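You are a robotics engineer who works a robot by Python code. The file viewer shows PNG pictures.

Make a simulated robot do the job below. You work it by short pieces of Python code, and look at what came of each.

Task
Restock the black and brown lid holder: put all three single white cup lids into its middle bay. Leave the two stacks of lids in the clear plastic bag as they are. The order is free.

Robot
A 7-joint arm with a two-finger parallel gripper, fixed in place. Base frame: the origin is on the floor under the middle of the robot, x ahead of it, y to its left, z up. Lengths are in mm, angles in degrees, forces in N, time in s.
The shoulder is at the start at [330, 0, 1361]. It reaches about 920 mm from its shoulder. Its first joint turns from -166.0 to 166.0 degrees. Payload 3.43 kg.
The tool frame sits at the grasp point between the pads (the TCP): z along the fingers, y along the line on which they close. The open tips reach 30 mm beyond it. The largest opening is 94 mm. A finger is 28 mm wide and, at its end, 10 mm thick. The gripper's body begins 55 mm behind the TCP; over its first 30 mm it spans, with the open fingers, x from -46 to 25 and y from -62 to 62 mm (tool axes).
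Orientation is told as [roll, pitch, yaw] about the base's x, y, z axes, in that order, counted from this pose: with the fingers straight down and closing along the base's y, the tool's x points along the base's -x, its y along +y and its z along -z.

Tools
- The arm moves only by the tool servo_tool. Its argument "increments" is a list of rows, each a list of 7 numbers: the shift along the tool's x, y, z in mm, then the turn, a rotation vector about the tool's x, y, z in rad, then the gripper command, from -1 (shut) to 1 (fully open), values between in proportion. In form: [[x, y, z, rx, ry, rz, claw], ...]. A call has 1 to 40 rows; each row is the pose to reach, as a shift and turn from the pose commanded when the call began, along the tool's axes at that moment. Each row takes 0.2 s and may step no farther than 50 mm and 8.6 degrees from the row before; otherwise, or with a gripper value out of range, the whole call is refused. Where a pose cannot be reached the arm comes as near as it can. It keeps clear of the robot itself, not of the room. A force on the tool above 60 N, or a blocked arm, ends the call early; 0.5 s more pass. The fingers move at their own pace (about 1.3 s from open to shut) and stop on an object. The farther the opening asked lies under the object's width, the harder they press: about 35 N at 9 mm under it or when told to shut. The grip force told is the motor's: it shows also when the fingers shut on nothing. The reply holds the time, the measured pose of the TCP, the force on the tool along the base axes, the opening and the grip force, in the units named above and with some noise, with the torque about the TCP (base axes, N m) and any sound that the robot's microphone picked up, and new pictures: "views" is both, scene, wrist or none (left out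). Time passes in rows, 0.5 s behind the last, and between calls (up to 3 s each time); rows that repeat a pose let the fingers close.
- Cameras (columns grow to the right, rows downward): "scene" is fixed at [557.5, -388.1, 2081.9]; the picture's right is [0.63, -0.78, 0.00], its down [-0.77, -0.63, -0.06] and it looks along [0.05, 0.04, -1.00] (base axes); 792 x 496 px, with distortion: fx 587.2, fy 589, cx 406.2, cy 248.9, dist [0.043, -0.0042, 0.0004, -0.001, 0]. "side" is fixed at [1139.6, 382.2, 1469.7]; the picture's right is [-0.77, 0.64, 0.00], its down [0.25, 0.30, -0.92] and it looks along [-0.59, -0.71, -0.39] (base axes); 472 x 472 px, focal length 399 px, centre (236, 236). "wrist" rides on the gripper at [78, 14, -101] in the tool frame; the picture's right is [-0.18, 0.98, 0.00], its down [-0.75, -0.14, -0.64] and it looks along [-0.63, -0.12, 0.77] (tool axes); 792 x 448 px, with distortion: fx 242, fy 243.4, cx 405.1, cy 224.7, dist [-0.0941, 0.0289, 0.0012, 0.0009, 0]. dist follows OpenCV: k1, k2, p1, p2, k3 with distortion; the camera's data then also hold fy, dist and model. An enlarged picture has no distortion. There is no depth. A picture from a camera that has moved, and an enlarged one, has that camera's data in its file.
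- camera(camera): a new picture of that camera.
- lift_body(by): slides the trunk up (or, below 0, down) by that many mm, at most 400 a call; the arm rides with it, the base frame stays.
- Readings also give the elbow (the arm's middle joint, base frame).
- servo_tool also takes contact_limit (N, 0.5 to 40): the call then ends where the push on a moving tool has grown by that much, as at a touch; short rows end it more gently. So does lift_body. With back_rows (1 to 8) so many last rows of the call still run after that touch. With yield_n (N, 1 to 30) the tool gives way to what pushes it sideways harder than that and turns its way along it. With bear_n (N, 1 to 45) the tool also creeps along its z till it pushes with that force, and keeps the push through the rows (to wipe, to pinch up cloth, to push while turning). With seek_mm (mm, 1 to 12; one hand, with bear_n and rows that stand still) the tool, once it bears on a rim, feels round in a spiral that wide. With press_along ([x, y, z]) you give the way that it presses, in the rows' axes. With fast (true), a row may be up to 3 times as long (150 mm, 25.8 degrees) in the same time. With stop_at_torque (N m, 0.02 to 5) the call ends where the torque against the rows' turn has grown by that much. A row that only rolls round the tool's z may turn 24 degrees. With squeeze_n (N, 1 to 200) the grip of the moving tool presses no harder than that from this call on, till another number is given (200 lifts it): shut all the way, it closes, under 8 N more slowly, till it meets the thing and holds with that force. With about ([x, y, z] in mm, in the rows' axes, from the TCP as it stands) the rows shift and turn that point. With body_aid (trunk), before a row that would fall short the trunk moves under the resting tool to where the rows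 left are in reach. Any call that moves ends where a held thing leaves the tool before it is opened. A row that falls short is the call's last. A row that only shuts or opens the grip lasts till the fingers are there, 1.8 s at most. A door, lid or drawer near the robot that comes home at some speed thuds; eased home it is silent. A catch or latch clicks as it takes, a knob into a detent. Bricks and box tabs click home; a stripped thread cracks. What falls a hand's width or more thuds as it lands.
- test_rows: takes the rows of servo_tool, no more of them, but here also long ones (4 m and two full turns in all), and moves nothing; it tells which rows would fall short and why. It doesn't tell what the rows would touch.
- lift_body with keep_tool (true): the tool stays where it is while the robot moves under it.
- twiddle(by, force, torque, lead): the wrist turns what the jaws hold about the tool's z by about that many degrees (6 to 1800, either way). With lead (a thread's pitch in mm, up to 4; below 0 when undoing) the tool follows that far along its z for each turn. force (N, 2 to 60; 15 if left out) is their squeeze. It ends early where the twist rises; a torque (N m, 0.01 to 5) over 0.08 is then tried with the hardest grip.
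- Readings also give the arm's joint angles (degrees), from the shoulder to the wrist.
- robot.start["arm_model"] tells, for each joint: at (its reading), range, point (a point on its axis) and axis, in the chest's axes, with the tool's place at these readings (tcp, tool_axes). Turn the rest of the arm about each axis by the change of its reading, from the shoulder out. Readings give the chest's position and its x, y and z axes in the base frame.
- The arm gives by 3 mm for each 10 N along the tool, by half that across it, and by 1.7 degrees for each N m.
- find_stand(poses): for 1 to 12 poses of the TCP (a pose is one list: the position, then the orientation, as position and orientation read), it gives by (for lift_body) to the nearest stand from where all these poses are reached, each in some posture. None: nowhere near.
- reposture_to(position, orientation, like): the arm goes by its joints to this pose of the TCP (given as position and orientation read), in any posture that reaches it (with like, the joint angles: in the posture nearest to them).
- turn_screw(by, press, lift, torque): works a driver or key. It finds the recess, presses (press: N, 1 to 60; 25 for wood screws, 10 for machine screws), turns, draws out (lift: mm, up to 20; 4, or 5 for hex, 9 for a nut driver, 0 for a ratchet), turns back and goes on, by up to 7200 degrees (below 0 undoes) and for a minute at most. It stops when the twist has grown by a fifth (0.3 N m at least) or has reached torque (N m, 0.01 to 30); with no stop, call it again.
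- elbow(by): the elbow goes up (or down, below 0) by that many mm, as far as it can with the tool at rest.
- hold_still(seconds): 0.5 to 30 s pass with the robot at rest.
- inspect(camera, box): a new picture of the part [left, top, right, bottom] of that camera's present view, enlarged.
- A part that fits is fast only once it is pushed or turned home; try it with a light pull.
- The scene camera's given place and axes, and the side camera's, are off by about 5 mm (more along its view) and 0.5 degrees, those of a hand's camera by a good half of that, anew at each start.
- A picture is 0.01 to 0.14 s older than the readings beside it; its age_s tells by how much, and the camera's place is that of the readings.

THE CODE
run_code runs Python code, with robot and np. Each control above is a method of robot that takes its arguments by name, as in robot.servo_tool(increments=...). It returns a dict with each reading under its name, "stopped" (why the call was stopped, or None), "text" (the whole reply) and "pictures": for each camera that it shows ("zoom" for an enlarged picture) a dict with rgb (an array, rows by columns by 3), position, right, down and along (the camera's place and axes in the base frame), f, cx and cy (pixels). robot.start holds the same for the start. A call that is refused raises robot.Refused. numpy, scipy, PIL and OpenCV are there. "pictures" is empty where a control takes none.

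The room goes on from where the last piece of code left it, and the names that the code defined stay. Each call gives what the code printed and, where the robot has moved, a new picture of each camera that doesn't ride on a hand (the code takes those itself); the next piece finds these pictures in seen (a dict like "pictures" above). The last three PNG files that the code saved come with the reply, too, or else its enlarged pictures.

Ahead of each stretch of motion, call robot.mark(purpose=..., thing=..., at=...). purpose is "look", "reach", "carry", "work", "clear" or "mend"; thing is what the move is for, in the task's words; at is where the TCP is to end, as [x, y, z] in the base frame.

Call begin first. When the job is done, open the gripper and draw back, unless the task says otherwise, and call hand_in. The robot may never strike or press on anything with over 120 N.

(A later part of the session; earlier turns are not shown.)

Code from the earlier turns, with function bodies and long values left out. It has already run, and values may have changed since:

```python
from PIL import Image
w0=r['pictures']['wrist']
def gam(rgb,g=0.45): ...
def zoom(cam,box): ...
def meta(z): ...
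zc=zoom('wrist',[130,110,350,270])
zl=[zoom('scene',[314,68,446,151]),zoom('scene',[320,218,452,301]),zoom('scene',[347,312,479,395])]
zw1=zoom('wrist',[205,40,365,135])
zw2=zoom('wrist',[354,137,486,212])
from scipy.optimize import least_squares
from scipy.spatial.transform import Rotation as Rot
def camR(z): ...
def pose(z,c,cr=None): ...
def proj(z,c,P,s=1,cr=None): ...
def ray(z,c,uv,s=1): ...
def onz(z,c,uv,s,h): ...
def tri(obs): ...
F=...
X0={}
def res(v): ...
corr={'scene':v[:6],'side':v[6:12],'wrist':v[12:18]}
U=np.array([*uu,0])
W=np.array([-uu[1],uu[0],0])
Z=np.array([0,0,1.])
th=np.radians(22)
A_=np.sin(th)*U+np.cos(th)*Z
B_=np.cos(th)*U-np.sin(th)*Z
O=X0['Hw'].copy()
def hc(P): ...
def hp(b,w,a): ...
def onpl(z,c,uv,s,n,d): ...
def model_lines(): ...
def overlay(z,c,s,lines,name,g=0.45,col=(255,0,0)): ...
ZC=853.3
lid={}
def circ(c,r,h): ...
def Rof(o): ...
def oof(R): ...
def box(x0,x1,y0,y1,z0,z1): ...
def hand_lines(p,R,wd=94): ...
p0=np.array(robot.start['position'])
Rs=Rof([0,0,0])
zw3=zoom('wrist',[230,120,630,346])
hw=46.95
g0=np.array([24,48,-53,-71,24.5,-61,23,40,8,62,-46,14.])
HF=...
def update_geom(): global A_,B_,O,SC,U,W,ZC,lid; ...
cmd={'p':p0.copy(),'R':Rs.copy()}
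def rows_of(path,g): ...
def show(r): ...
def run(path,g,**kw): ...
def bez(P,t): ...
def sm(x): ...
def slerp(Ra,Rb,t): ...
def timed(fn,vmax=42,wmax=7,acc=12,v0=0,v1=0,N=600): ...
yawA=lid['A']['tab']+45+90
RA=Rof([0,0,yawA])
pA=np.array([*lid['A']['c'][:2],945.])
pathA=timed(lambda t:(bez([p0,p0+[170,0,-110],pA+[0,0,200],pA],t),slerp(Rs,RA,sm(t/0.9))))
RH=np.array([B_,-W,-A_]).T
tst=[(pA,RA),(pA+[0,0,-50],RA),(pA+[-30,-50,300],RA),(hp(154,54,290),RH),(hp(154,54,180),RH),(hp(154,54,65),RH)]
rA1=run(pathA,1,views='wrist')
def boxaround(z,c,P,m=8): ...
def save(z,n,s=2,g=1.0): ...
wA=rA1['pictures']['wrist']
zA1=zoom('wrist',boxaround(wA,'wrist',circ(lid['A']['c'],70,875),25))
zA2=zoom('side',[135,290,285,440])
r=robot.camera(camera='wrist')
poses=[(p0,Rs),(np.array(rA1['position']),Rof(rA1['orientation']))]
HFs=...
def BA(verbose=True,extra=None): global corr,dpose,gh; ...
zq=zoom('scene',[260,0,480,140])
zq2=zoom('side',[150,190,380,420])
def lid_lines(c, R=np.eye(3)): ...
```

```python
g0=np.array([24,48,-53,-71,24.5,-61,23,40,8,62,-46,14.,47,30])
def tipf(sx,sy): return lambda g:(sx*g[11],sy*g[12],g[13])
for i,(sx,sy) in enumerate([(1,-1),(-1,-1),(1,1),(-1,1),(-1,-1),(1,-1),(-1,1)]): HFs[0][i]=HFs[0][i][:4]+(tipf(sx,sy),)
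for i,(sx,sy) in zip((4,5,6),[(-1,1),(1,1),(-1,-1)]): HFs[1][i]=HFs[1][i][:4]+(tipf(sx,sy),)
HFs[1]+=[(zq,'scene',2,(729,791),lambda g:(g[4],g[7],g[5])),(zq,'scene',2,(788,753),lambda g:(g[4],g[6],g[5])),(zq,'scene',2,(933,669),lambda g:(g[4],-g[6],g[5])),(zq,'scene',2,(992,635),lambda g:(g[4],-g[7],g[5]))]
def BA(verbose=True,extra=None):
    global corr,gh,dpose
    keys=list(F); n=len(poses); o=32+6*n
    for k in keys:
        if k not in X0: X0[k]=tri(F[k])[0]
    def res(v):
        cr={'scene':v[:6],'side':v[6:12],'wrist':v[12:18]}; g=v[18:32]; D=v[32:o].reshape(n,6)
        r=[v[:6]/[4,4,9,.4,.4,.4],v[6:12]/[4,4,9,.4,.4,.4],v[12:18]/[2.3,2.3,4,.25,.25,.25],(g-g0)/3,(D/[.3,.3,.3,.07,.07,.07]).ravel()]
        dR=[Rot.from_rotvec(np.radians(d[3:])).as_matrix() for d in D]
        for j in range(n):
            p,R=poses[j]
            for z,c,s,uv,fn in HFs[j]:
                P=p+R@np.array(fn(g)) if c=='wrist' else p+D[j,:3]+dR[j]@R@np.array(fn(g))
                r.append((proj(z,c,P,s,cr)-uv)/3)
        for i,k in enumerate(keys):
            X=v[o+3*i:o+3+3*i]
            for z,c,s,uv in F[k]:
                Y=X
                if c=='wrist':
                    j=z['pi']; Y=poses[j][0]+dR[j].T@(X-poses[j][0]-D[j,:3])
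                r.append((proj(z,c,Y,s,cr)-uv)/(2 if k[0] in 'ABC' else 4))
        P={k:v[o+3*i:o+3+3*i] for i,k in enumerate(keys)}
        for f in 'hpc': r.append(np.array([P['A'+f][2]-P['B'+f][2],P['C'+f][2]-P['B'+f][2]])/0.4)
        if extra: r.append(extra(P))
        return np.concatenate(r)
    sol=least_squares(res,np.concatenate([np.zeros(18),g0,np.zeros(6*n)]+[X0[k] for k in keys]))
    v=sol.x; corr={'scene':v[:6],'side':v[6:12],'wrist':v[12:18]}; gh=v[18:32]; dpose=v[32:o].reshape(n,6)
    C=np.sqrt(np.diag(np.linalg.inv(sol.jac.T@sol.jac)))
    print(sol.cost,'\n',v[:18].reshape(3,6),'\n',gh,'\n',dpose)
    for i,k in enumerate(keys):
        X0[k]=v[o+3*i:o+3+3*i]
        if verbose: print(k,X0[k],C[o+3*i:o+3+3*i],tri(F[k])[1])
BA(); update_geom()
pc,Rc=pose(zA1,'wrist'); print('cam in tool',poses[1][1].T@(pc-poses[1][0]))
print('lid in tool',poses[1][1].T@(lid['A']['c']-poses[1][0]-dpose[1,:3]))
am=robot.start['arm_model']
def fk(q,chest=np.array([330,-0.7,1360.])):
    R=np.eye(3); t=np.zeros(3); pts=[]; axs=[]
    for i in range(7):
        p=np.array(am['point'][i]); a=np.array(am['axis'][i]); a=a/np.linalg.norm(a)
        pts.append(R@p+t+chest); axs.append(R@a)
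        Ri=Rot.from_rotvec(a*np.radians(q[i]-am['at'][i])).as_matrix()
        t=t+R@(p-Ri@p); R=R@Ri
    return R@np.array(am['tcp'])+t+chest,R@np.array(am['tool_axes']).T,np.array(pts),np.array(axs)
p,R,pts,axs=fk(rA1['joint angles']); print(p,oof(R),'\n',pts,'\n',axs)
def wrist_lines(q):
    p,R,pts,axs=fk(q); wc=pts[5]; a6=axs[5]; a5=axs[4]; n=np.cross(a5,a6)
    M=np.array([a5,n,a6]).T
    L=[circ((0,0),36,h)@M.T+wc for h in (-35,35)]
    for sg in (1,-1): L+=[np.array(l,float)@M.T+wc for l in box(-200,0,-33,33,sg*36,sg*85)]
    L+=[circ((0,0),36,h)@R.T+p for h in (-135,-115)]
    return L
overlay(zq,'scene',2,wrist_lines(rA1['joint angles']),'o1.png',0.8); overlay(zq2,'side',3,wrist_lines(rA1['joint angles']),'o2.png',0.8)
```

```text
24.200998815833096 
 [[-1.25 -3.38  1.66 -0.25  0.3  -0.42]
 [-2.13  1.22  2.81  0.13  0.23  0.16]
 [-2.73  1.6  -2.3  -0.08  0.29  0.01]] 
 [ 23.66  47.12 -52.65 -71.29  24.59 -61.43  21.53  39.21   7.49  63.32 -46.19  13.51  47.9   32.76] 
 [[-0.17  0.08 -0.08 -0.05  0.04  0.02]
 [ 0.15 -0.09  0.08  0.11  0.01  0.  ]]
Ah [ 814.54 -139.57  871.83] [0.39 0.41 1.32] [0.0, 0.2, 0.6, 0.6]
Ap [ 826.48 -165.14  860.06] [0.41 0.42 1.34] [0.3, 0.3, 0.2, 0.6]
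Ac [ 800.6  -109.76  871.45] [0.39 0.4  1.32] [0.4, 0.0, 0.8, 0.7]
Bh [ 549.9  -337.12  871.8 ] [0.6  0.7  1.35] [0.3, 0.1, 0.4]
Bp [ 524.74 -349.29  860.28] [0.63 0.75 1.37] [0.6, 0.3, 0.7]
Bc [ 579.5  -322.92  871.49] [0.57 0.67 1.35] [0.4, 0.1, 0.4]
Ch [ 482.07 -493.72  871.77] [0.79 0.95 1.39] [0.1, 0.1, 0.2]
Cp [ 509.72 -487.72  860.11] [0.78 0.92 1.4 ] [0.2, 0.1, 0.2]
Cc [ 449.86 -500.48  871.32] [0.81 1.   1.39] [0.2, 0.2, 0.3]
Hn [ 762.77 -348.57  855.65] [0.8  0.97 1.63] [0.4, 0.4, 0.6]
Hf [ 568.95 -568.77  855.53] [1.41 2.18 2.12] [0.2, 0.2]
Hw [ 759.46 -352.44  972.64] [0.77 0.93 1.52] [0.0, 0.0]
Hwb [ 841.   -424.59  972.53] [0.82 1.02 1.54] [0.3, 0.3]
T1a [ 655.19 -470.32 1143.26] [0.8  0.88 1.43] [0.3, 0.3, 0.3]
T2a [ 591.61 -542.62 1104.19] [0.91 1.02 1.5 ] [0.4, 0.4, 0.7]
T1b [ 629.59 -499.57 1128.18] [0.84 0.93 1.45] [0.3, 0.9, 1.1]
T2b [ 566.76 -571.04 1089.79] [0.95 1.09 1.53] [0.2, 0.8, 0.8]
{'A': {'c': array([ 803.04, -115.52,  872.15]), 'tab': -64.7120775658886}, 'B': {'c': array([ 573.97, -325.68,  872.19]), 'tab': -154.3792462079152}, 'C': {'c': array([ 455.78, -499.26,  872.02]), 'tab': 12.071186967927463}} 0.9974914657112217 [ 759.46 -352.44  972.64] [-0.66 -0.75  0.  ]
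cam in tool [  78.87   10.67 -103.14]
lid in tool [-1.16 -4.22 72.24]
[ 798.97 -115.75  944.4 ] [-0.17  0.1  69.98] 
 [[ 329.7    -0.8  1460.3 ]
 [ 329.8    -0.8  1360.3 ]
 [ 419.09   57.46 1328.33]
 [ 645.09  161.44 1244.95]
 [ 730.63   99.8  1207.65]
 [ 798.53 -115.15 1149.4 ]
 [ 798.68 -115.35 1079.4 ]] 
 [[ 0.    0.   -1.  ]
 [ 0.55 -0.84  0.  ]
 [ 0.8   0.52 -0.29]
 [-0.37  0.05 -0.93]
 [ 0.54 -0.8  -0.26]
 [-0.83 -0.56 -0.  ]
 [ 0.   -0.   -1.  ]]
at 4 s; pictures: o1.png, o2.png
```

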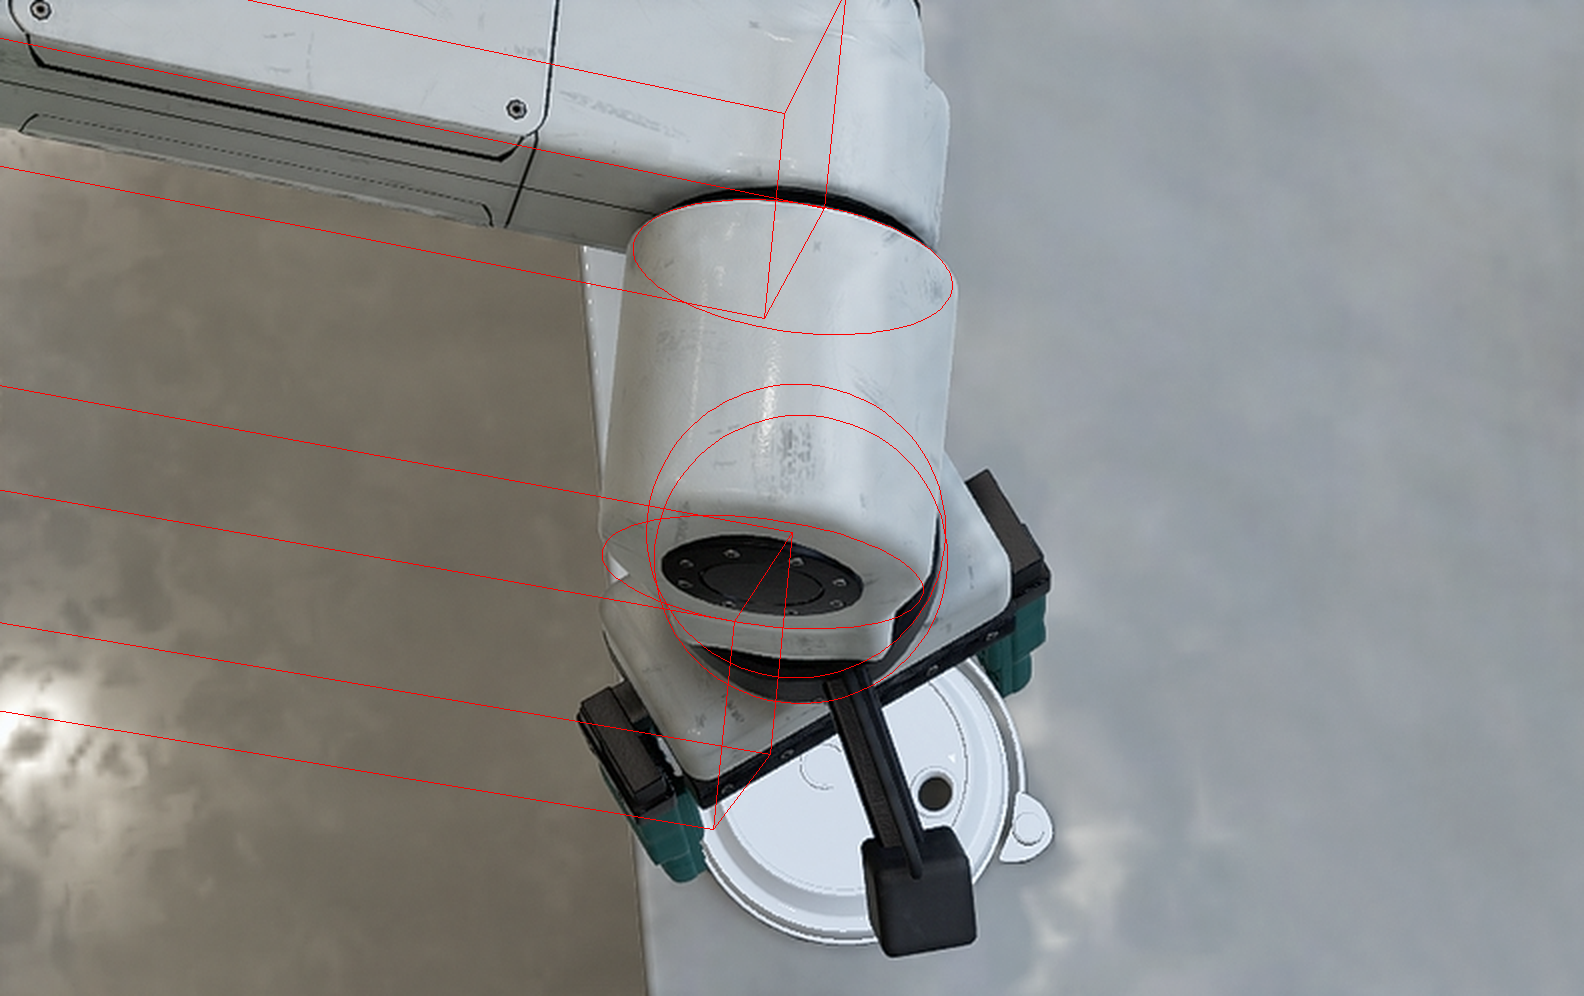

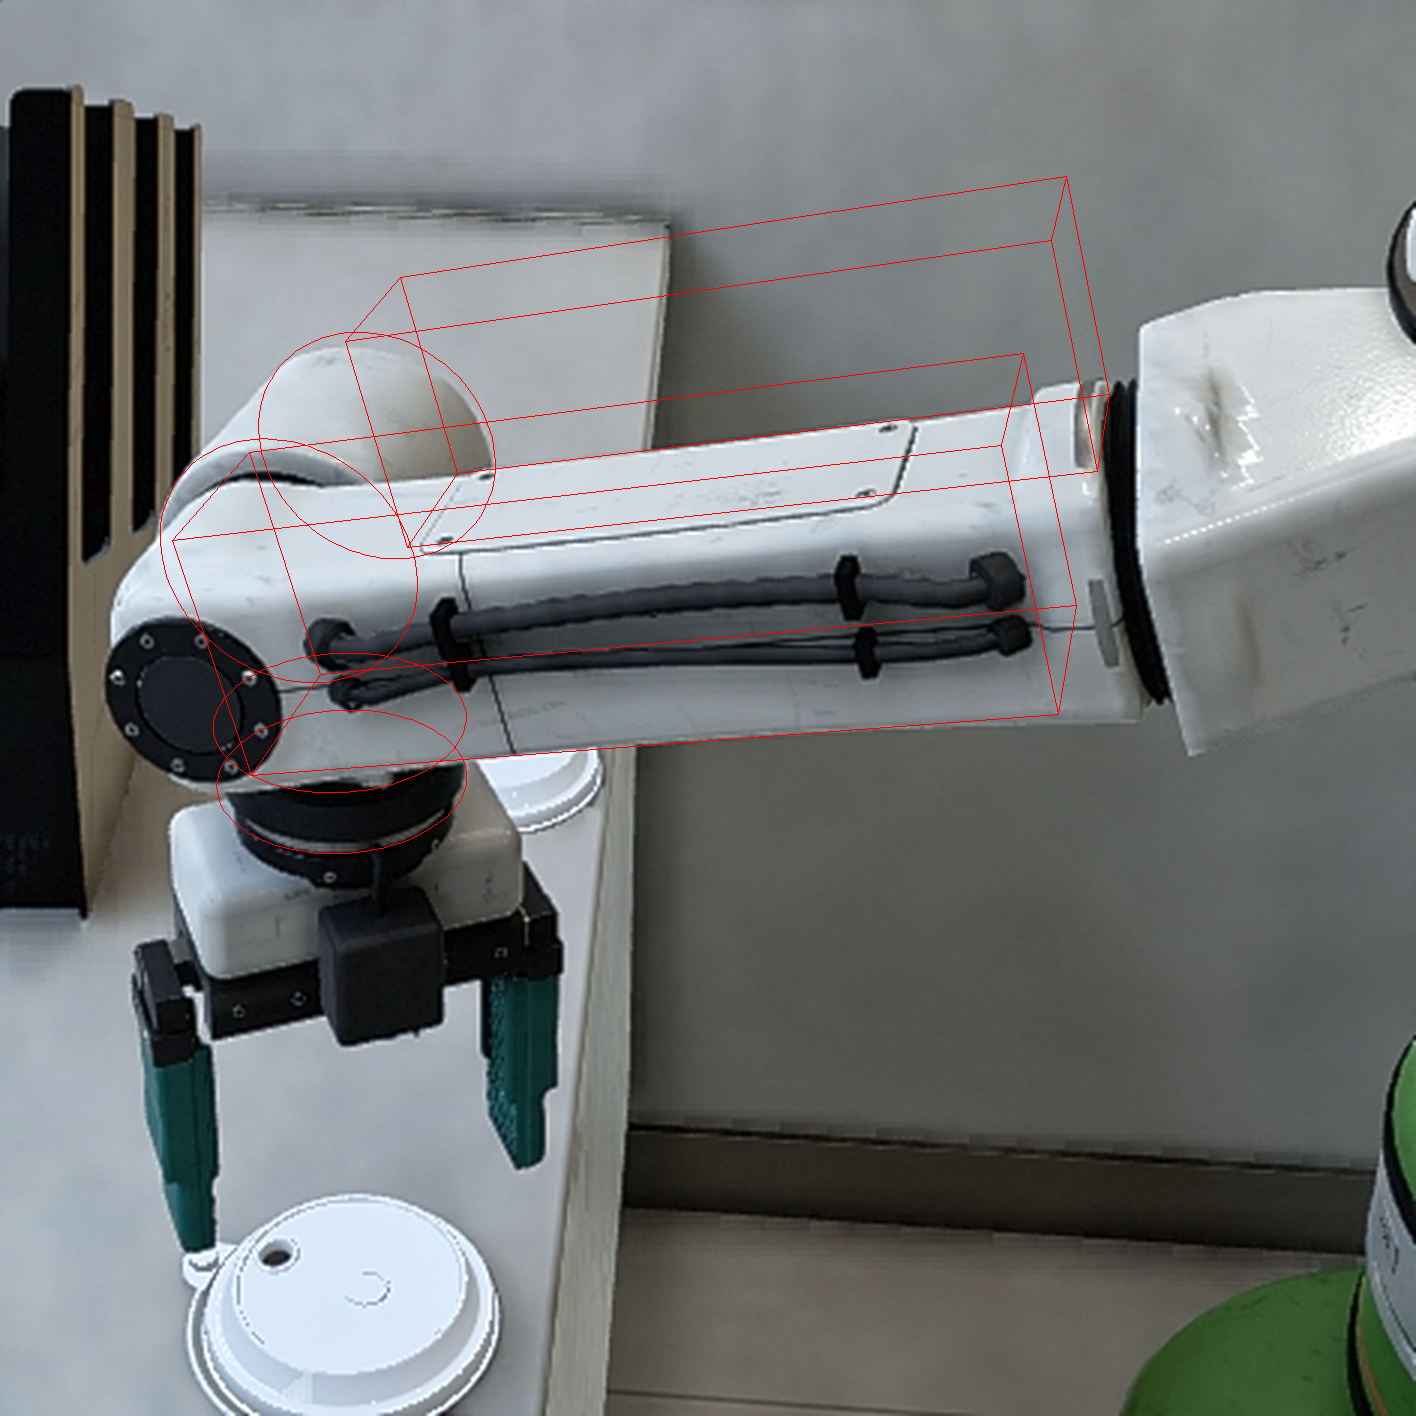

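```python
import inspect as _i
g0[13]=30
gsig=np.array([3]*13+[0.2])
def BA(verbose=True,extra=None):
    global corr,gh,dpose
    keys=list(F); n=len(poses); o=32+6*n
    for k in keys:
        if k not in X0: X0[k]=tri(F[k])[0]
    def res(v):
        cr={'scene':v[:6],'side':v[6:12],'wrist':v[12:18]}; g=v[18:32]; D=v[32:o].reshape(n,6)
        r=[v[:6]/[4,4,9,.4,.4,.4],v[6:12]/[4,4,9,.4,.4,.4],v[12:18]/[2.3,2.3,4,.25,.25,.25],(g-g0)/gsig,(D/[.3,.3,.3,.07,.07,.07]).ravel()]
        dR=[Rot.from_rotvec(np.radians(d[3:])).as_matrix() for d in D]
        for j in range(n):
            p,R=poses[j]
            for z,c,s,uv,fn in HFs[j]:
                P=p+R@np.array(fn(g)) if c=='wrist' else p+D[j,:3]+dR[j]@R@np.array(fn(g))
                r.append((proj(z,c,P,s,cr)-uv)/3)
        for i,k in enumerate(keys):
            X=v[o+3*i:o+3+3*i]
            for z,c,s,uv in F[k]:
                Y=X
                if c=='wrist':
                    j=z['pi']; Y=poses[j][0]+dR[j].T@(X-poses[j][0]-D[j,:3])
                r.append((proj(z,c,Y,s,cr)-uv)/(2 if k[0] in 'ABC' else 4))
        P={k:v[o+3*i:o+3+3*i] for i,k in enumerate(keys)}
        for f in 'hpc': r.append(np.array([P['A'+f][2]-P['B'+f][2],P['C'+f][2]-P['B'+f][2]])/0.4)
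        if extra: r.append(extra(P))
        return np.concatenate(r)
    sol=least_squares(res,np.concatenate([np.zeros(18),g0,np.zeros(6*n)]+[X0[k] for k in keys]))
    v=sol.x; corr={'scene':v[:6],'side':v[6:12],'wrist':v[12:18]}; gh=v[18:32]; dpose=v[32:o].reshape(n,6)
    print(sol.cost,'\n',v[:18].reshape(3,6),'\n',gh,'\n',dpose)
    for i,k in enumerate(keys):
        X0[k]=v[o+3*i:o+3+3*i]
        if verbose: print(k,X0[k],tri(F[k])[1])
BA(False); update_geom()
err=poses[1][0]-cmd['p']
tgt=np.array([*lid['A']['c'][:2],900.5])-0.5*err
ps=cmd['p'].copy()
path=timed(lambda t:(bez([ps,np.r_[tgt[:2],930],tgt],t),RA),vmax=16,acc=8)
rA2=run(path,1,views='wrist')
def curpose(r): return np.array(r['position']),Rof(r['orientation'])
zA3=zoom('wrist',[290,95,530,275]); print(meta(zA3))
overlay(zA3,'wrist',2,lid_lines(lid['A']['c'])+hand_lines(*curpose(rA2),95.8)[:12],'o1.png',1.0)
zA4=zoom('side',[163,358,247,442]); overlay(zA4,'side',3,lid_lines(lid['A']['c'])+hand_lines(*curpose(rA2),95.8)[:12],'o2.png',1.0)
p,R=curpose(rA2); print(R.T@(lid['A']['c']-p))
```

```text
26.7968009164905 
 [[-1.33 -3.51 -0.64 -0.25  0.3  -0.41]
 [-2.13 -1.05  1.97  0.13  0.23  0.16]
 [-2.73  3.24 -4.22 -0.09  0.28  0.01]] 
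 [ 23.64  47.11 -55.18 -73.83  24.56 -63.97  21.52  39.2    7.48  63.3  -48.7   13.51  47.86  30.08] 
 [[-0.16  0.08 -0.11 -0.04  0.05  0.02]
 [ 0.14 -0.09  0.11  0.11  0.01 -0.  ]]
{'A': {'c': array([ 803.03, -115.51,  874.84]), 'tab': -64.70991663433186}, 'B': {'c': array([ 574.02, -325.61,  874.9 ]), 'tab': -154.38077295395652}, 'C': {'c': array([ 455.87, -499.12,  874.74]), 'tab': 12.069089519036371}} 0.9971993772127851 [ 759.46 -352.37  975.31] [-0.66 -0.75  0.  ]
clock: 5.6
position: [804.4, -116.1, 900.2]
orientation: [-0.1, 0.2, 69.9]
wrist_force: [0.7, -0.1, 0.5]
wrist_torque: [-0.01, 0.01, -0.03]
width: 93.8
gripper_force: 0.1
joint angles: [-31.4, 69.6, 106.0, 78.6, -72.2, -71.0, -123.1]
elbow: [644.9, 145.9, 1219.4]
joints allow a turn about the tool's z of: [290.0, -50.0]
trunk travel left (down, up): [-556.0, 54.0]
chest position: [330.0, -0.7, 1360.1]
chest axes: [[1.0, 0.0, -0.0002], [0.0, 1.0, -0.0001], [0.0002, 0.0001, 1.0]]
cmd [ 803.84 -115.89  900.85] [ 0.    0.   70.16]
({'position': array([ 764.9, -181.9, 1000. ]), 'right': array([-0.86,  0.51, -0.  ]), 'down': array([0.39, 0.66, 0.64]), 'along': array([ 0.33,  0.55, -0.77]), 'f': 579.4, 'cx': 383.8, 'cy': 324.2, 'age_s': 0.024}, (447, 792, 3))
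[-0.17  1.53 25.36]
at 6 s; pictures: scene, side, o1.png, o2.png
```

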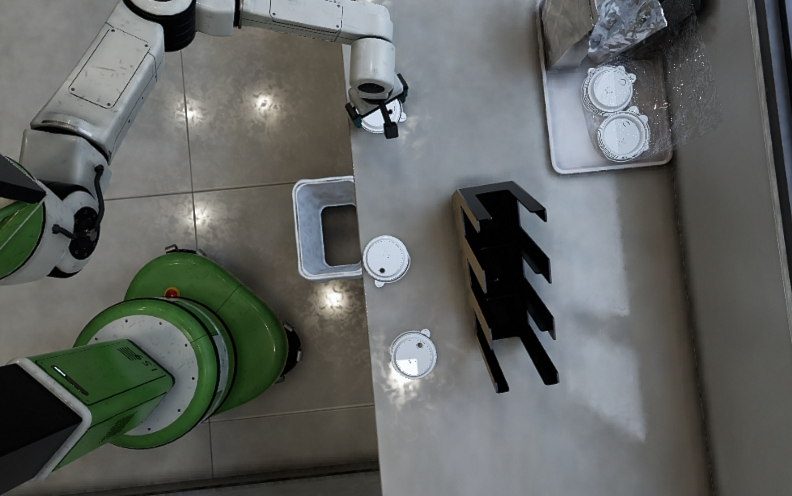

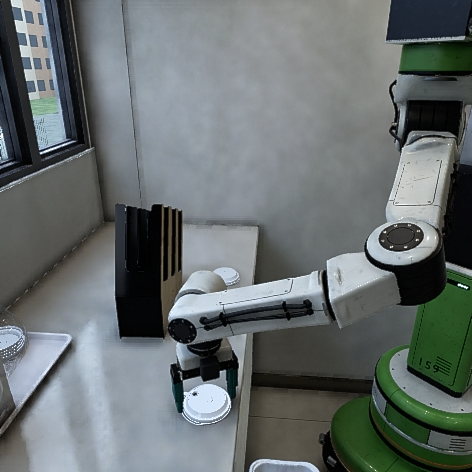

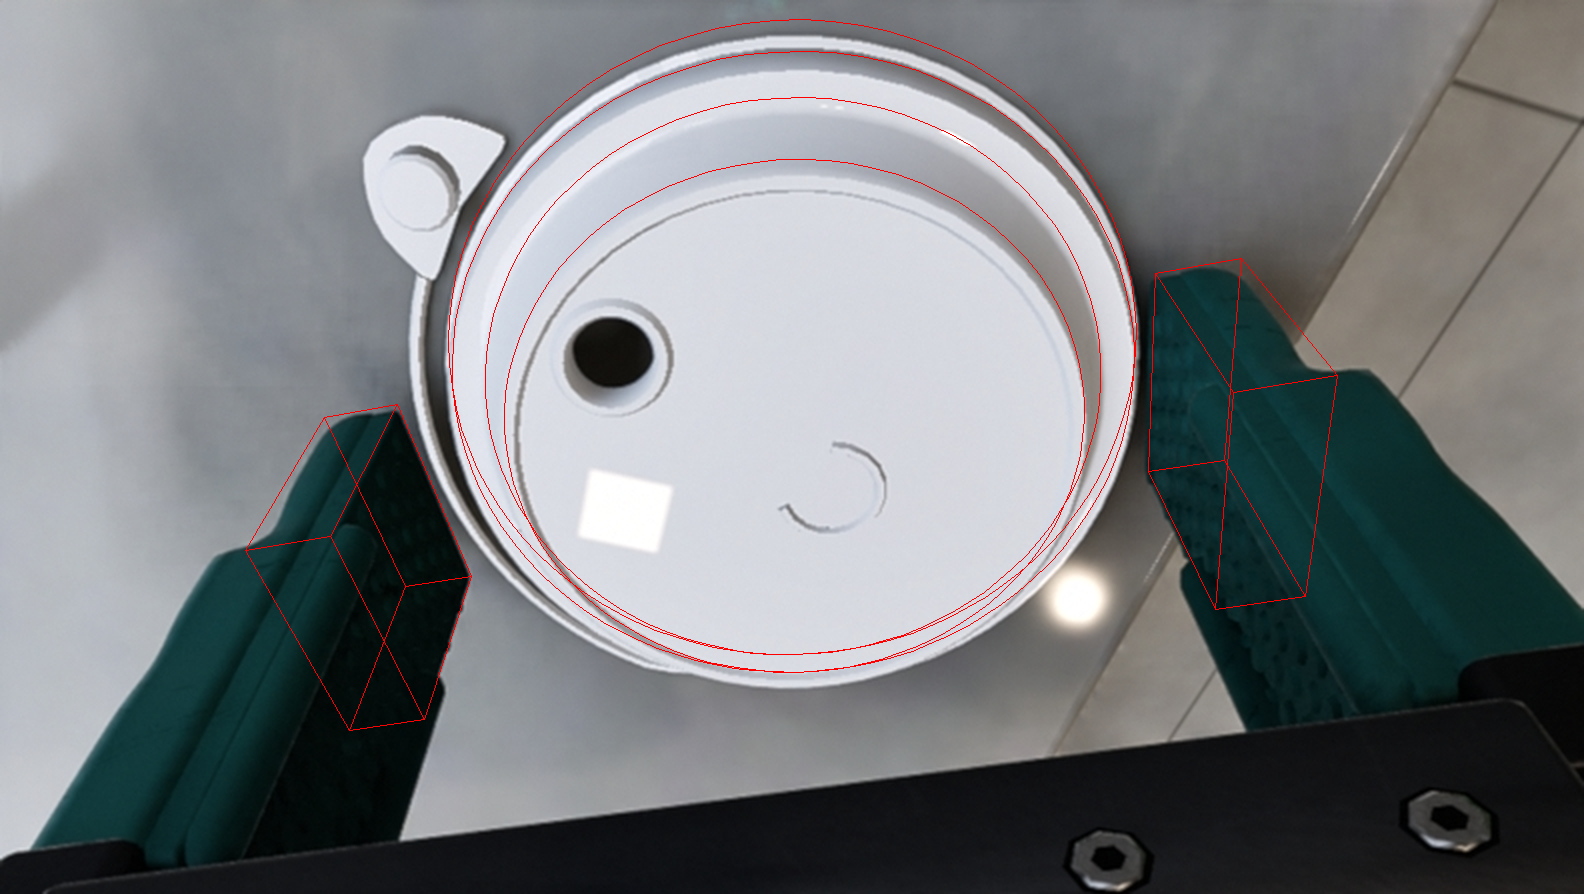

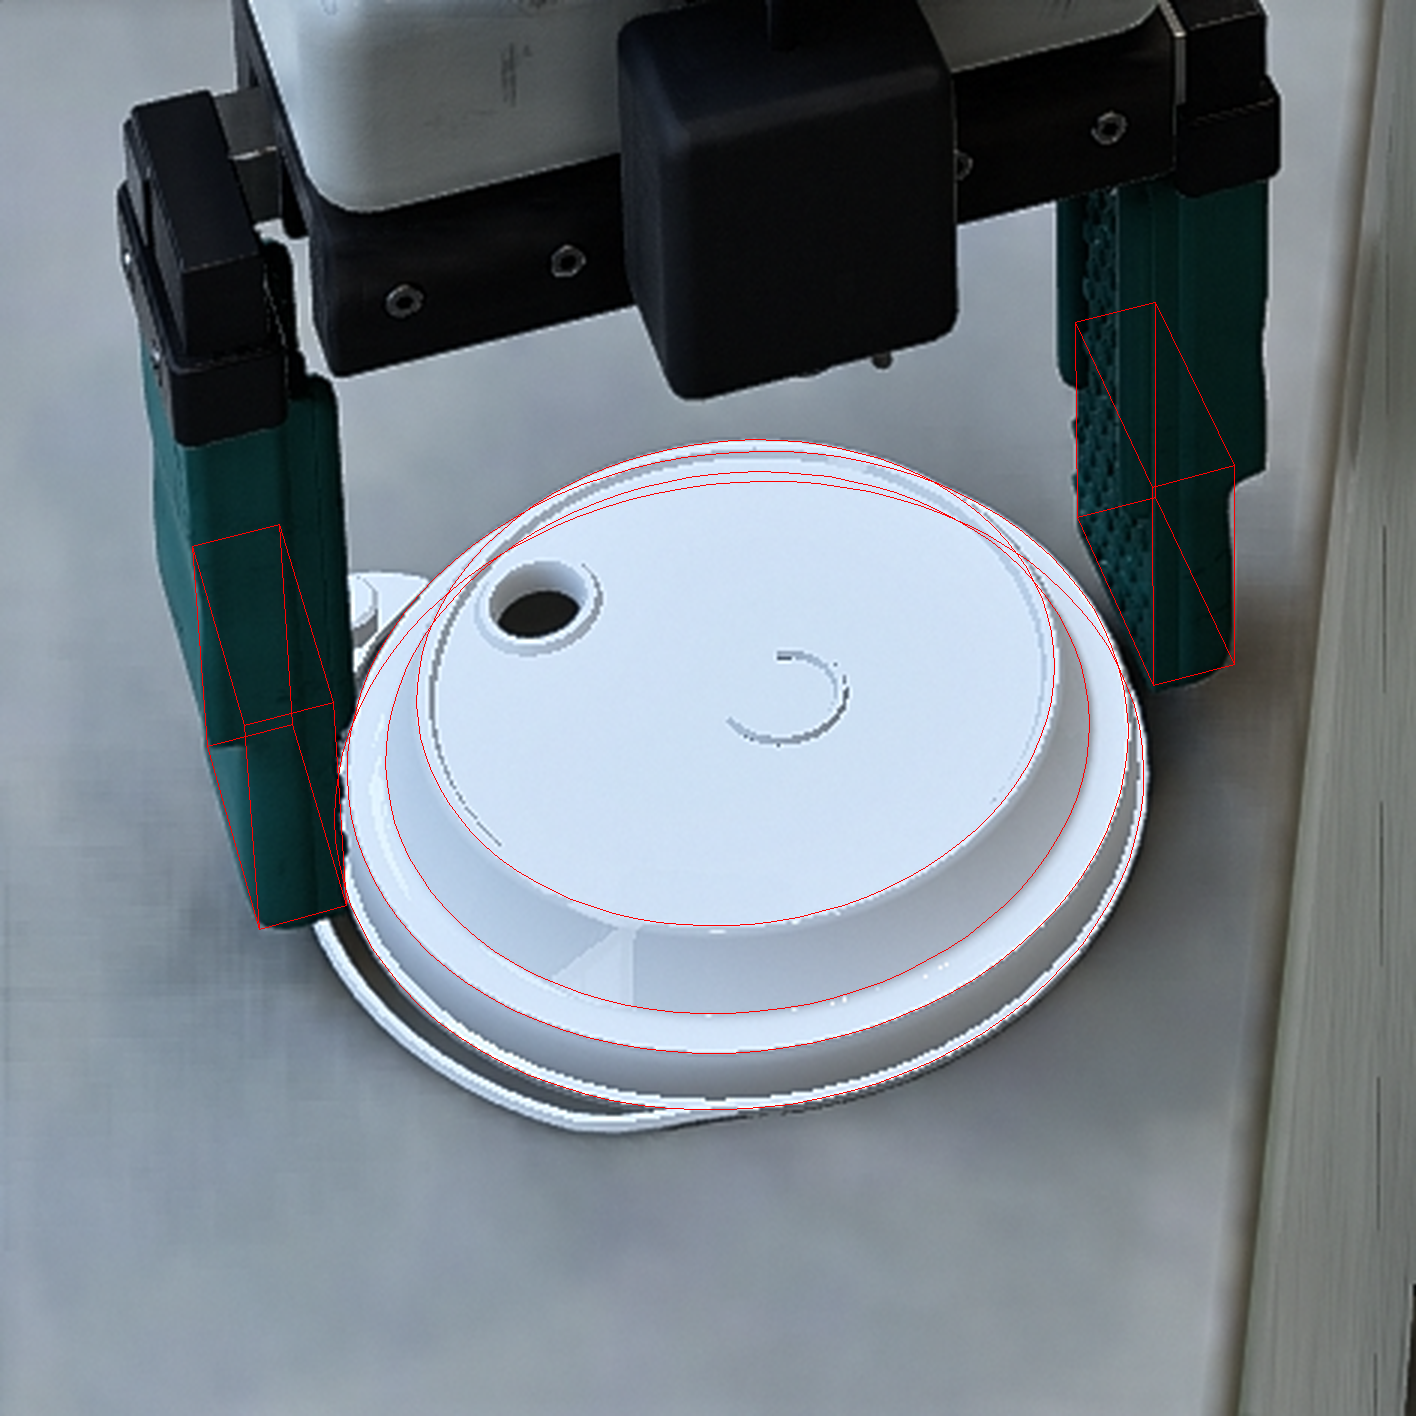

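```python
poses.append(curpose(rA2)); zA3['pi']=2
wr=[w0,wA,zA3]
F['Ah'].append((zA3,'wrist',2,(612,361))); F['Ap'].append((zA3,'wrist',2,(414,193))); F['Ac'].append((zA3,'wrist',2,(831,488)))
HFs.append([(zA4,'side',3,(404,300),lambda g:(-g[4],-g[7],g[5])),(zA4,'side',3,(567,261),lambda g:(-g[4],-g[6],g[5])),(zA4,'side',3,(1108,128),lambda g:(-g[4],g[7],g[5])),
 (zA3,'wrist',2,(396,410),tipf(1,-1)),(zA3,'wrist',2,(471,579),tipf(-1,-1)),(zA3,'wrist',2,(1155,277),tipf(1,1)),(zA3,'wrist',2,(1147,472),tipf(-1,1)),
 (zA3,'wrist',2,(1108,860),lambda g:(g[4],g[6],g[5])),(zA3,'wrist',2,(1448,820),lambda g:(g[4],g[7],g[5]))])
for z,(p,R) in zip(wr,poses): print(R.T@(np.array(z['position'])-p),np.degrees(Rot.from_matrix((poses[0][1].T@camR(w0)).T@R.T@camR(z)).as_rotvec()))
Tc0=np.mean([R.T@(np.array(z['position'])-p) for z,(p,R) in zip(wr,poses)],0); Rc0=Rot.from_matrix([R.T@camR(z) for z,(p,R) in zip(wr,poses)]).mean().as_matrix()
def projT(z,Pt,s,d=None):
    d=corr['wrist'] if d is None else d
    q=(np.asarray(Pt,float)-(Tc0+Rc0@d[:3]))@(Rc0@Rot.from_rotvec(np.radians(d[3:])).as_matrix())
    x=q[...,0]/q[...,2]; y=q[...,1]/q[...,2]
    if 'dist' in z:
        k1,k2,p1,p2,k3=z['dist']; r2=x*x+y*y; g=1+k1*r2+k2*r2*r2
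        x,y=x*g+2*p1*x*y+p2*(r2+2*x*x), y*g+p1*(r2+2*y*y)+2*p2*x*y
    return s*np.stack([z['f']*x+z['cx'],z.get('fy',z['f'])*y+z['cy']],-1)
def BA(verbose=True,extra=None):
    global corr,gh,dpose,PP
    keys=list(F); n=len(poses); o=32+6*n
    for k in keys:
        if k not in X0: X0[k]=tri(F[k])[0]
    def res(v):
        global PP
        cr={'scene':v[:6],'side':v[6:12],'wrist':v[12:18]}; g=v[18:32]; D=v[32:o].reshape(n,6)
        r=[v[:6]/[4,4,9,.4,.4,.4],v[6:12]/[4,4,9,.4,.4,.4],v[12:18]/[2.3,2.3,4,.25,.25,.25],(g-g0)/gsig,(D/[.5,.5,.5,.1,.1,.1]).ravel()]
        PP=[(p+d[:3],Rot.from_rotvec(np.radians(d[3:])).as_matrix()@R) for d,(p,R) in zip(D,poses)]
        for j in range(n):
            p,R=PP[j]
            r.append((p+R@Tc0-np.array(wr[j]['position']))/0.8)
            for z,c,s,uv,fn in HFs[j]:
                q=projT(z,fn(g),s,cr['wrist']) if c=='wrist' else proj(z,c,p+R@np.array(fn(g)),s,cr)
                r.append((q-uv)/3)
        for i,k in enumerate(keys):
            X=v[o+3*i:o+3+3*i]
            for z,c,s,uv in F[k]:
                if c=='wrist':
                    p,R=PP[z['pi']]; q=projT(z,R.T@(X-p),s,cr['wrist'])
                else: q=proj(z,c,X,s,cr)
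                r.append((q-uv)/(2 if k[0] in 'ABC' else 4))
        P={k:v[o+3*i:o+3+3*i] for i,k in enumerate(keys)}
        for f in 'hpc': r.append(np.array([P['A'+f][2]-P['B'+f][2],P['C'+f][2]-P['B'+f][2]])/0.4)
        if extra: r.append(extra(P))
        return np.concatenate(r)
    sol=least_squares(res,np.concatenate([np.zeros(18),g0,np.zeros(6*n)]+[X0[k] for k in keys]))
    v=sol.x; res(v); corr={'scene':v[:6],'side':v[6:12],'wrist':v[12:18]}; gh=v[18:32]; dpose=v[32:o].reshape(n,6)
    print(sol.cost,'\n',v[:18].reshape(3,6),'\n',gh,'\n',dpose)
    for i,k in enumerate(keys):
        X0[k]=v[o+3*i:o+3+3*i]
        if verbose: print(k,X0[k])
BA(False); update_geom()
for p,R in PP: print(p,oof(R),'lid in tool',R.T@(lid['A']['c']-p))
print(Tc0+Rc0@corr['wrist'][:3], X0['Hn'])
print(fk(rA2['joint angles'])[0])
```

```text
[ 75.8  14.7 -99.5] [0. 0. 0.]
[  78.12   13.32 -100.35] [-0.09  0.28 -0.06]
[ 75.71  14.31 -99.56] [-0.08  0.08 -0.07]
23.08233924398534 
 [[-1.04 -2.94  0.74 -0.18  0.25 -0.36]
 [-2.88 -0.78  2.67  0.16  0.29  0.16]
 [-1.96  3.45 -3.68 -0.04  0.14  0.06]] 
 [ 23.66  47.17 -55.13 -73.81  24.46 -63.84  21.55  39.26   7.48  63.31 -48.59  13.69  47.94  30.07] 
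 [[ 0.1   0.24 -0.2   0.01  0.02  0.04]
 [ 0.25 -0.44  0.42  0.06 -0.06  0.03]
 [-0.08  0.16 -0.21  0.01  0.04 -0.03]]
{'A': {'c': array([ 803.09, -115.04,  875.81]), 'tab': -64.66261605909757}, 'B': {'c': array([ 574.26, -324.61,  875.9 ]), 'tab': -154.4404364323365}, 'C': {'c': array([ 456.21, -497.66,  875.8 ]), 'tab': 12.036234921638668}} 0.9954045470895456 [ 759.32 -351.62  975.92] [-0.66 -0.75  0.  ]
[ 534.4  -110.26 1393.9 ] [0.01 0.02 0.04] lid in tool [-268.91   -5.05  517.98]
[ 798.75 -115.24  944.72] [-0.14  0.12 69.93] lid in tool [-1.83 -3.85 68.91]
[ 804.32 -115.94  899.99] [-0.06  0.2  69.87] lid in tool [-0.51  1.48 24.18]
[  76.63   12.13 -104.84] [ 762.65 -347.59  859.33]
[ 804.4  -116.4   899.64]
at 6 s; pictures: none, as the robot has not moved
```

```python
ps=cmd['p'].copy()
path=[(ps+RA@np.array(d),RA) for d in [(-0.4,1.3,1.5),(-0.5,1.4,4),(-0.5,1.4,7),(-0.5,1.4,9.2)]]
rA3=run(path,1,contact_limit=3)
if not rA3['stopped']:
    rA4=run([(cmd['p'],RA)],-1,squeeze_n=6,views='wrist')
zA5=zoom('wrist',[290,95,530,275]); save(zA5,'o1.png')
zA6=zoom('side',[163,358,247,442]); save(zA6,'o2.png',2)
```

```text
clock: 6.8
position: [803.2, -115.2, 891.7]
orientation: [-0.1, 0.1, 69.9]
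wrist_force: [0.4, 0.4, 0.9]
wrist_torque: [0.02, -0.04, 0.04]
width: 93.7
gripper_force: 0.0
joint angles: [-31.4, 68.8, 106.3, 77.9, -71.6, -70.5, -122.7]
elbow: [642.2, 148.1, 1215.8]
joints allow a turn about the tool's z of: [290.0, -50.0]
trunk travel left (down, up): [-556.0, 54.0]
chest position: [330.0, -0.7, 1360.2]
chest axes: [[1.0, 0.0, -0.0002], [0.0, 1.0, -0.0001], [0.0002, 0.0001, 1.0]]
cmd [ 802.7  -114.94  891.65] [ 0.    0.   70.16]
clock: 8.2
position: [802.7, -115.4, 891.8]
orientation: [0.0, -0.1, 70.0]
wrist_force: [-0.5, -0.7, 0.7]
mean force: [-0.03, -0.13, 1.38]
wrist_torque: [-0.05, -0.04, 0.0]
width: 88.7
gripper_force: 4.5
joint angles: [-31.3, 68.8, 106.3, 78.0, -71.4, -70.7, -123.0]
elbow: [642.2, 148.3, 1218.8]
joints allow a turn about the tool's z of: [290.0, -50.0]
trunk travel left (down, up): [-556.0, 54.0]
chest position: [330.0, -0.8, 1360.1]
chest axes: [[1.0, 0.0, -0.0002], [0.0, 1.0, 0.0], [0.0002, 0.0, 1.0]]
cmd [ 802.7  -114.94  891.65] [ 0.    0.   70.16]
at 8 s; pictures: scene, side, o1.png, o2.png
```

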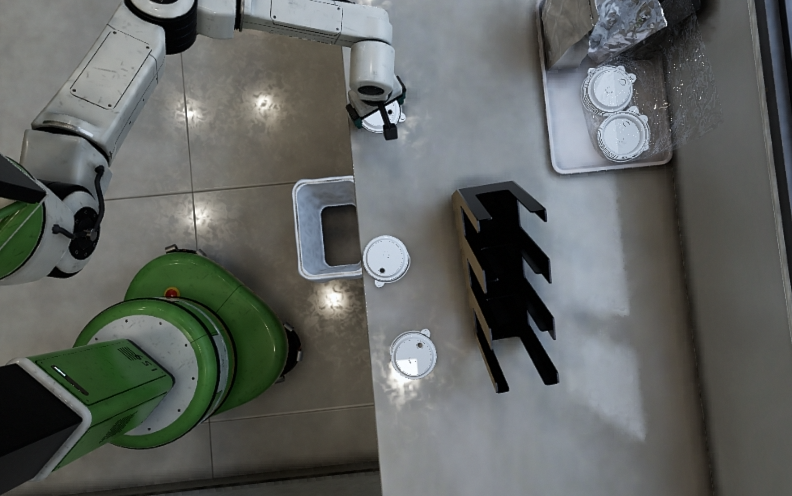

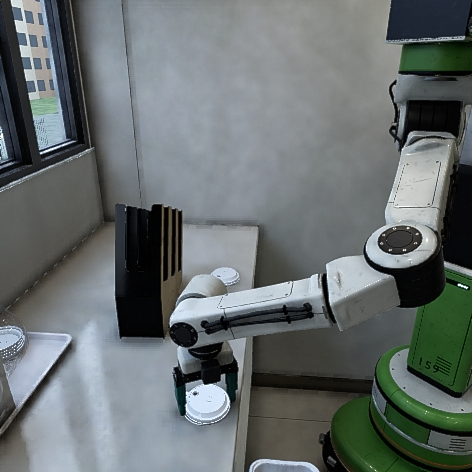

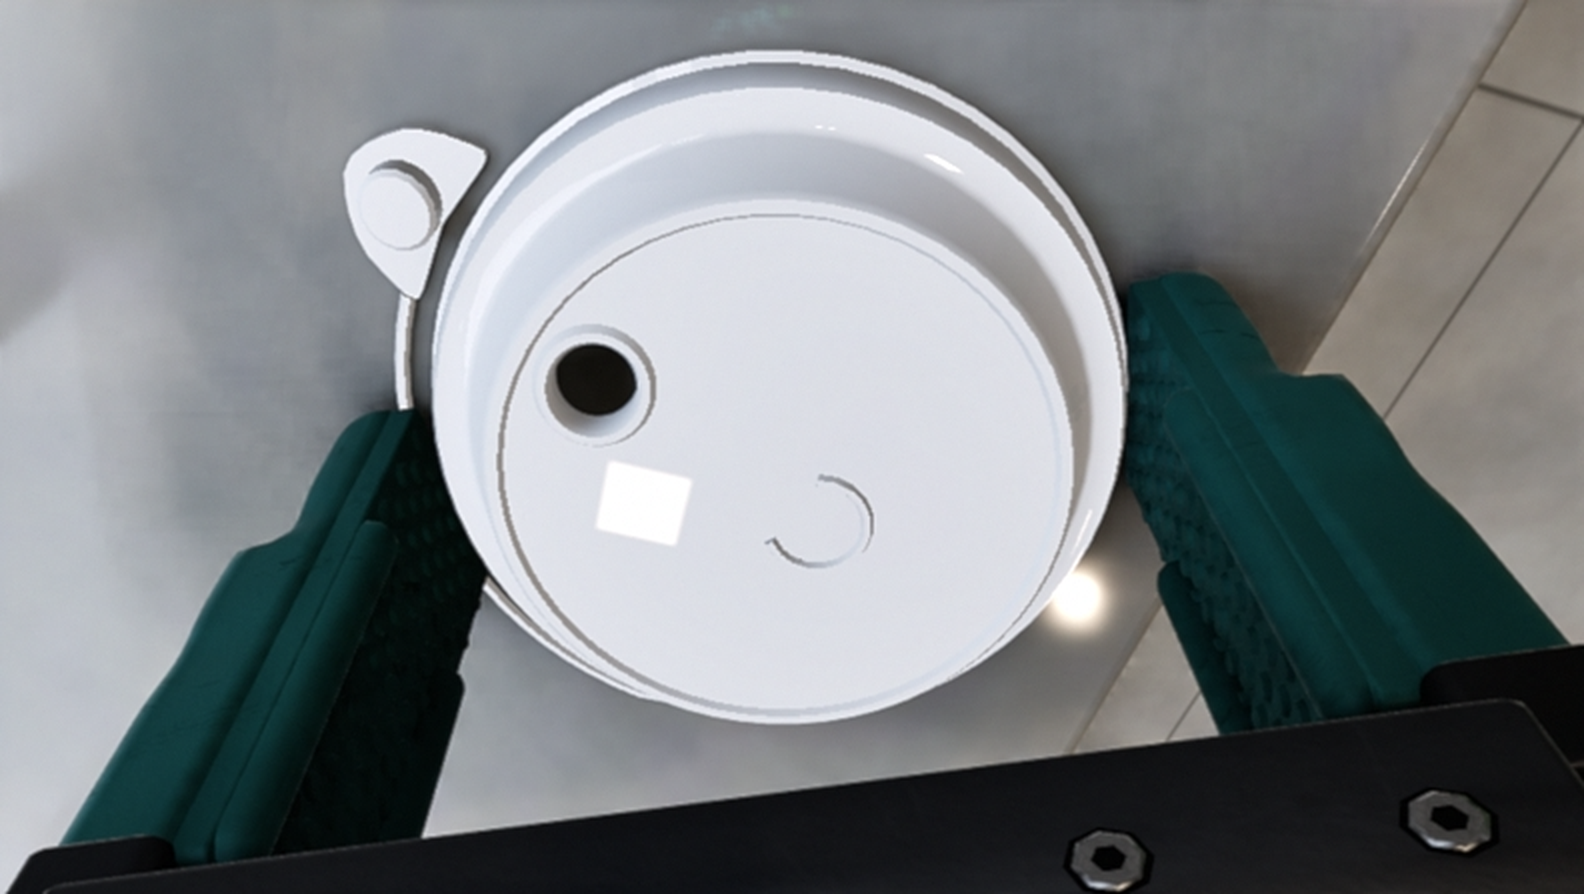

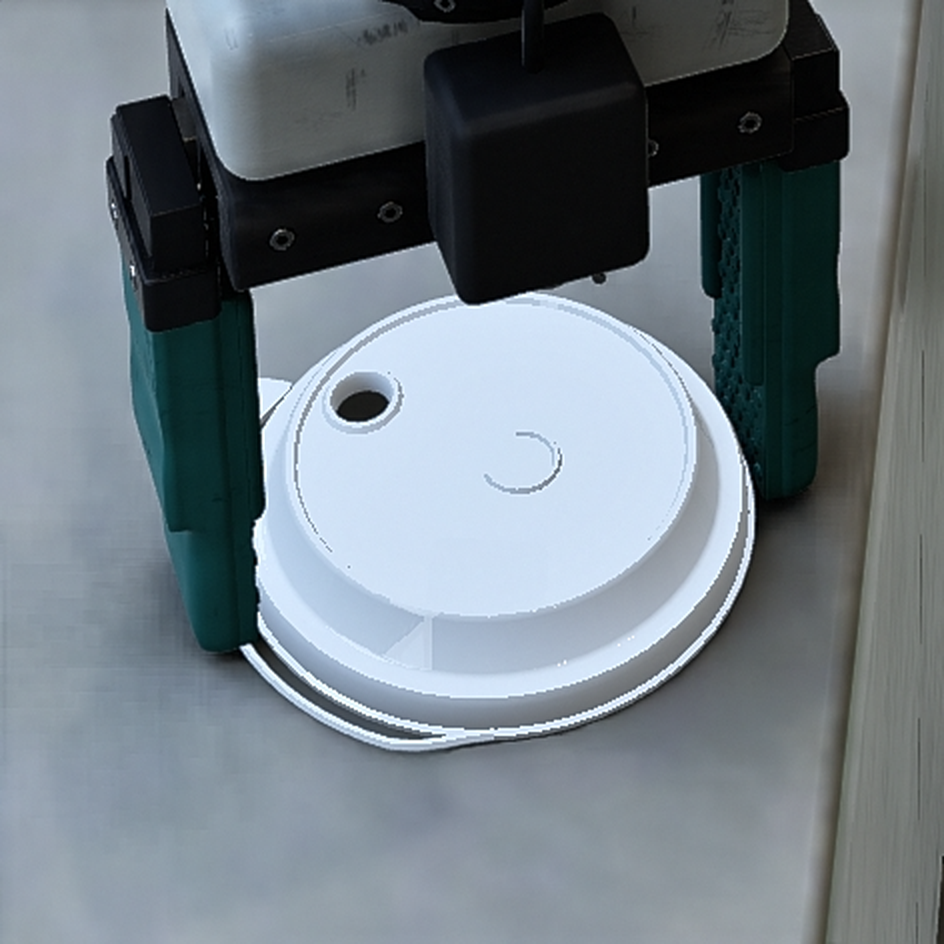

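```python
def holder_boxes():
    Bx=[]
    for w0_,w1_ in ((0,3),(106.2,109.2)):
        for b0,b1 in ((0,20),(81.3,127.3),(185.6,229),(287.7,312.5)): Bx.append((b0,b1,w0_,w1_,0,218))
        Bx.append((0,312.5,w0_,w1_,-110,29))
    for b0 in (0,103.2,206.6,309.5):
        Bx+=[(b0,b0+3,3,23.7,0,217),(b0,b0+3,85,106.2,0,217),(b0,b0+3,3,106.2,0,59.5)]
    return np.array(Bx)*SC
def boxpts(x0,x1,y0,y1,z0,z1,d=5):
    g=np.stack(np.meshgrid(*[np.linspace(a,b,max(2,int(abs(b-a)/d)+1)) for a,b in ((x0,x1),(y0,y1),(z0,z1))],indexing='ij'),-1)
    m=np.ones(g.shape[:3],bool); m[1:-1,1:-1,1:-1]=False; return g[m]
def lidpts(tabdeg):
    # tabdeg: tab azimuth in the tool frame, seen from above (ccw) from tool x
    P=[circ((0,0),47.3,32),circ((0,0),45.5,25)]
    for r,a in [(62,0),(60,6),(60,-6),(55,11),(55,-11)]+[(52.2,a) for a in range(12,105,4)]:
        t=np.radians(tabdeg+a); P.append(np.array([[r*np.cos(t),-r*np.sin(t),32]]))
    return np.concatenate(P)
parts={'fing':np.concatenate([boxpts(-15,15,44,63,-68,8),boxpts(-15,15,-63,-44,-68,8),boxpts(-14,14,44,58,8,30),boxpts(-14,14,-58,-44,8,30)]),
 'body':boxpts(-25,25,-48,48,-103,-55),'motor':boxpts(-46,-25,-17,17,-95,-57),'cam':np.concatenate([boxpts(68,104,-2,29,-126,-92),boxpts(34,75,0,19,-130,-108)]),
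 'neck':np.concatenate([circ((0,0),r,h) for r,h in [(37,-105),(37,-120),(37,-135),(44,-140),(44,-155),(46,-170),(50,-185),(52,-205)]])}
def dist_holder(P):
    H=np.stack([(P-O)@B_,(P-O)@W,(P-O)@A_],-1); Bx=holder_boxes()
    lo=Bx[:,0::2];hi=Bx[:,1::2]
    d=np.maximum(np.maximum(lo[None]-H[:,None],H[:,None]-hi[None]),0)
    return np.linalg.norm(d,axis=-1).min()
def clear(path,tab=None,start=None):
    pp=dict(parts)
    if tab is not None: pp['lid']=lidpts(tab)
    path=([start] if start else [])+list(path); dense=[path[0]]
    for a,b in zip(path[:-1],path[1:]): dense+=[(a[0]*(1-t)+b[0]*t,slerp(a[1],b[1],t)) for t in (.33,.66,1)]
    return {k:round(float(min(dist_holder(P@R.T+p) for p,R in dense)),1) for k,P in pp.items()}
def forearm_pts(q,chest=np.array([330,-0.7,1360.])):
    p,R,pts,axs=fk(q,chest); M=np.array([axs[4],np.cross(axs[4],axs[5]),axs[5]]).T
    return np.concatenate([boxpts(-230,0,-34,34,-105,-36)]+[circ((0,0),36,h) for h in range(-105,-30,5)])@M.T+pts[5]
print((fk(rA4['joint angles'])[2][4]-fk(rA4['joint angles'])[2][5])@fk(rA4['joint angles'])[3][5])
bc=156.4*SC; wc=54.6*SC; RH=np.array([B_,-W,-A_]).T
ps=cmd['p'].copy()
carryA=timed(lambda t:(bez([ps,ps+[0,0,200],hp(bc-60,-130,320),hp(bc,wc,345),hp(bc,wc,266)],t),slerp(RA,RH,sm((t-0.05)/0.8))),vmax=40,acc=9)
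print(len(carryA),clear(carryA,45)); print(robot.test_rows(increments=rows_of(carryA,-1))['text'])
print(clear([(hp(bc,wc,a),RH) for a in range(266,62,-6)],45))
for p,R in carryA: print(p,hc(p))
```

```text
-64.59128519247106
22 {'fing': 4.2, 'body': 43.2, 'motor': 81.4, 'cam': 76.3, 'neck': 89.9, 'lid': 6.1}
every row is in reach
{'fing': 9.1, 'body': 5.2, 'motor': 13.8, 'cam': 11.8, 'neck': 14.4, 'lid': 2.7}
[ 802.61 -115.03  897.3 ] [-161.56 -124.12 -150.07]
[ 801.74 -116.01  910.96] [-165.46 -124.13 -136.92]
[ 798.53 -119.68  932.33] [-168.94 -124.1  -115.27]
[ 791.15 -128.39  960.2 ] [-168.8  -123.88  -85.16]
[ 778.74 -143.68  991.78] [-162.39 -123.06  -48.5 ]
[ 763.73 -163.13 1021.01] [-150.61 -121.44  -12.22]
[ 747.47 -185.37 1047.47] [-135.08 -118.91   22.59]
[ 730.64 -209.78 1071.56] [-116.82 -115.37   55.95]
[ 713.7  -235.96 1093.63] [ -96.49 -110.74   87.96]
[ 696.98 -263.7  1113.88] [ -74.54 -104.91  118.68]
[ 680.78 -292.87 1132.49] [-51.29 -97.76 148.14]
[ 665.35 -323.39 1149.51] [-26.98 -89.12 176.32]
[ 651.   -355.26 1164.93] [ -1.8  -78.79 203.12]
[ 638.09 -388.49 1178.66] [ 24.08 -66.48 228.38]
[ 627.09 -423.13 1190.42] [ 50.49 -51.8  251.74]
[ 618.72 -459.21 1199.72] [ 77.23 -34.2  272.57]
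[ 614.13 -496.66 1205.46] [103.92 -12.85 289.55]
[ 615.37 -533.49 1205.17] [128.87  12.45 299.32]
[ 622.93 -560.38 1196.27] [146.26  35.92 296.75]
[ 632.19 -571.51 1181.06] [154.01  50.22 283.47]
[ 637.18 -571.64 1168.94] [155.58  54.06 271.03]
[ 638.59 -570.5  1164.24] [155.68  54.35 266.  ]
at 8 s; pictures: scene, side
```

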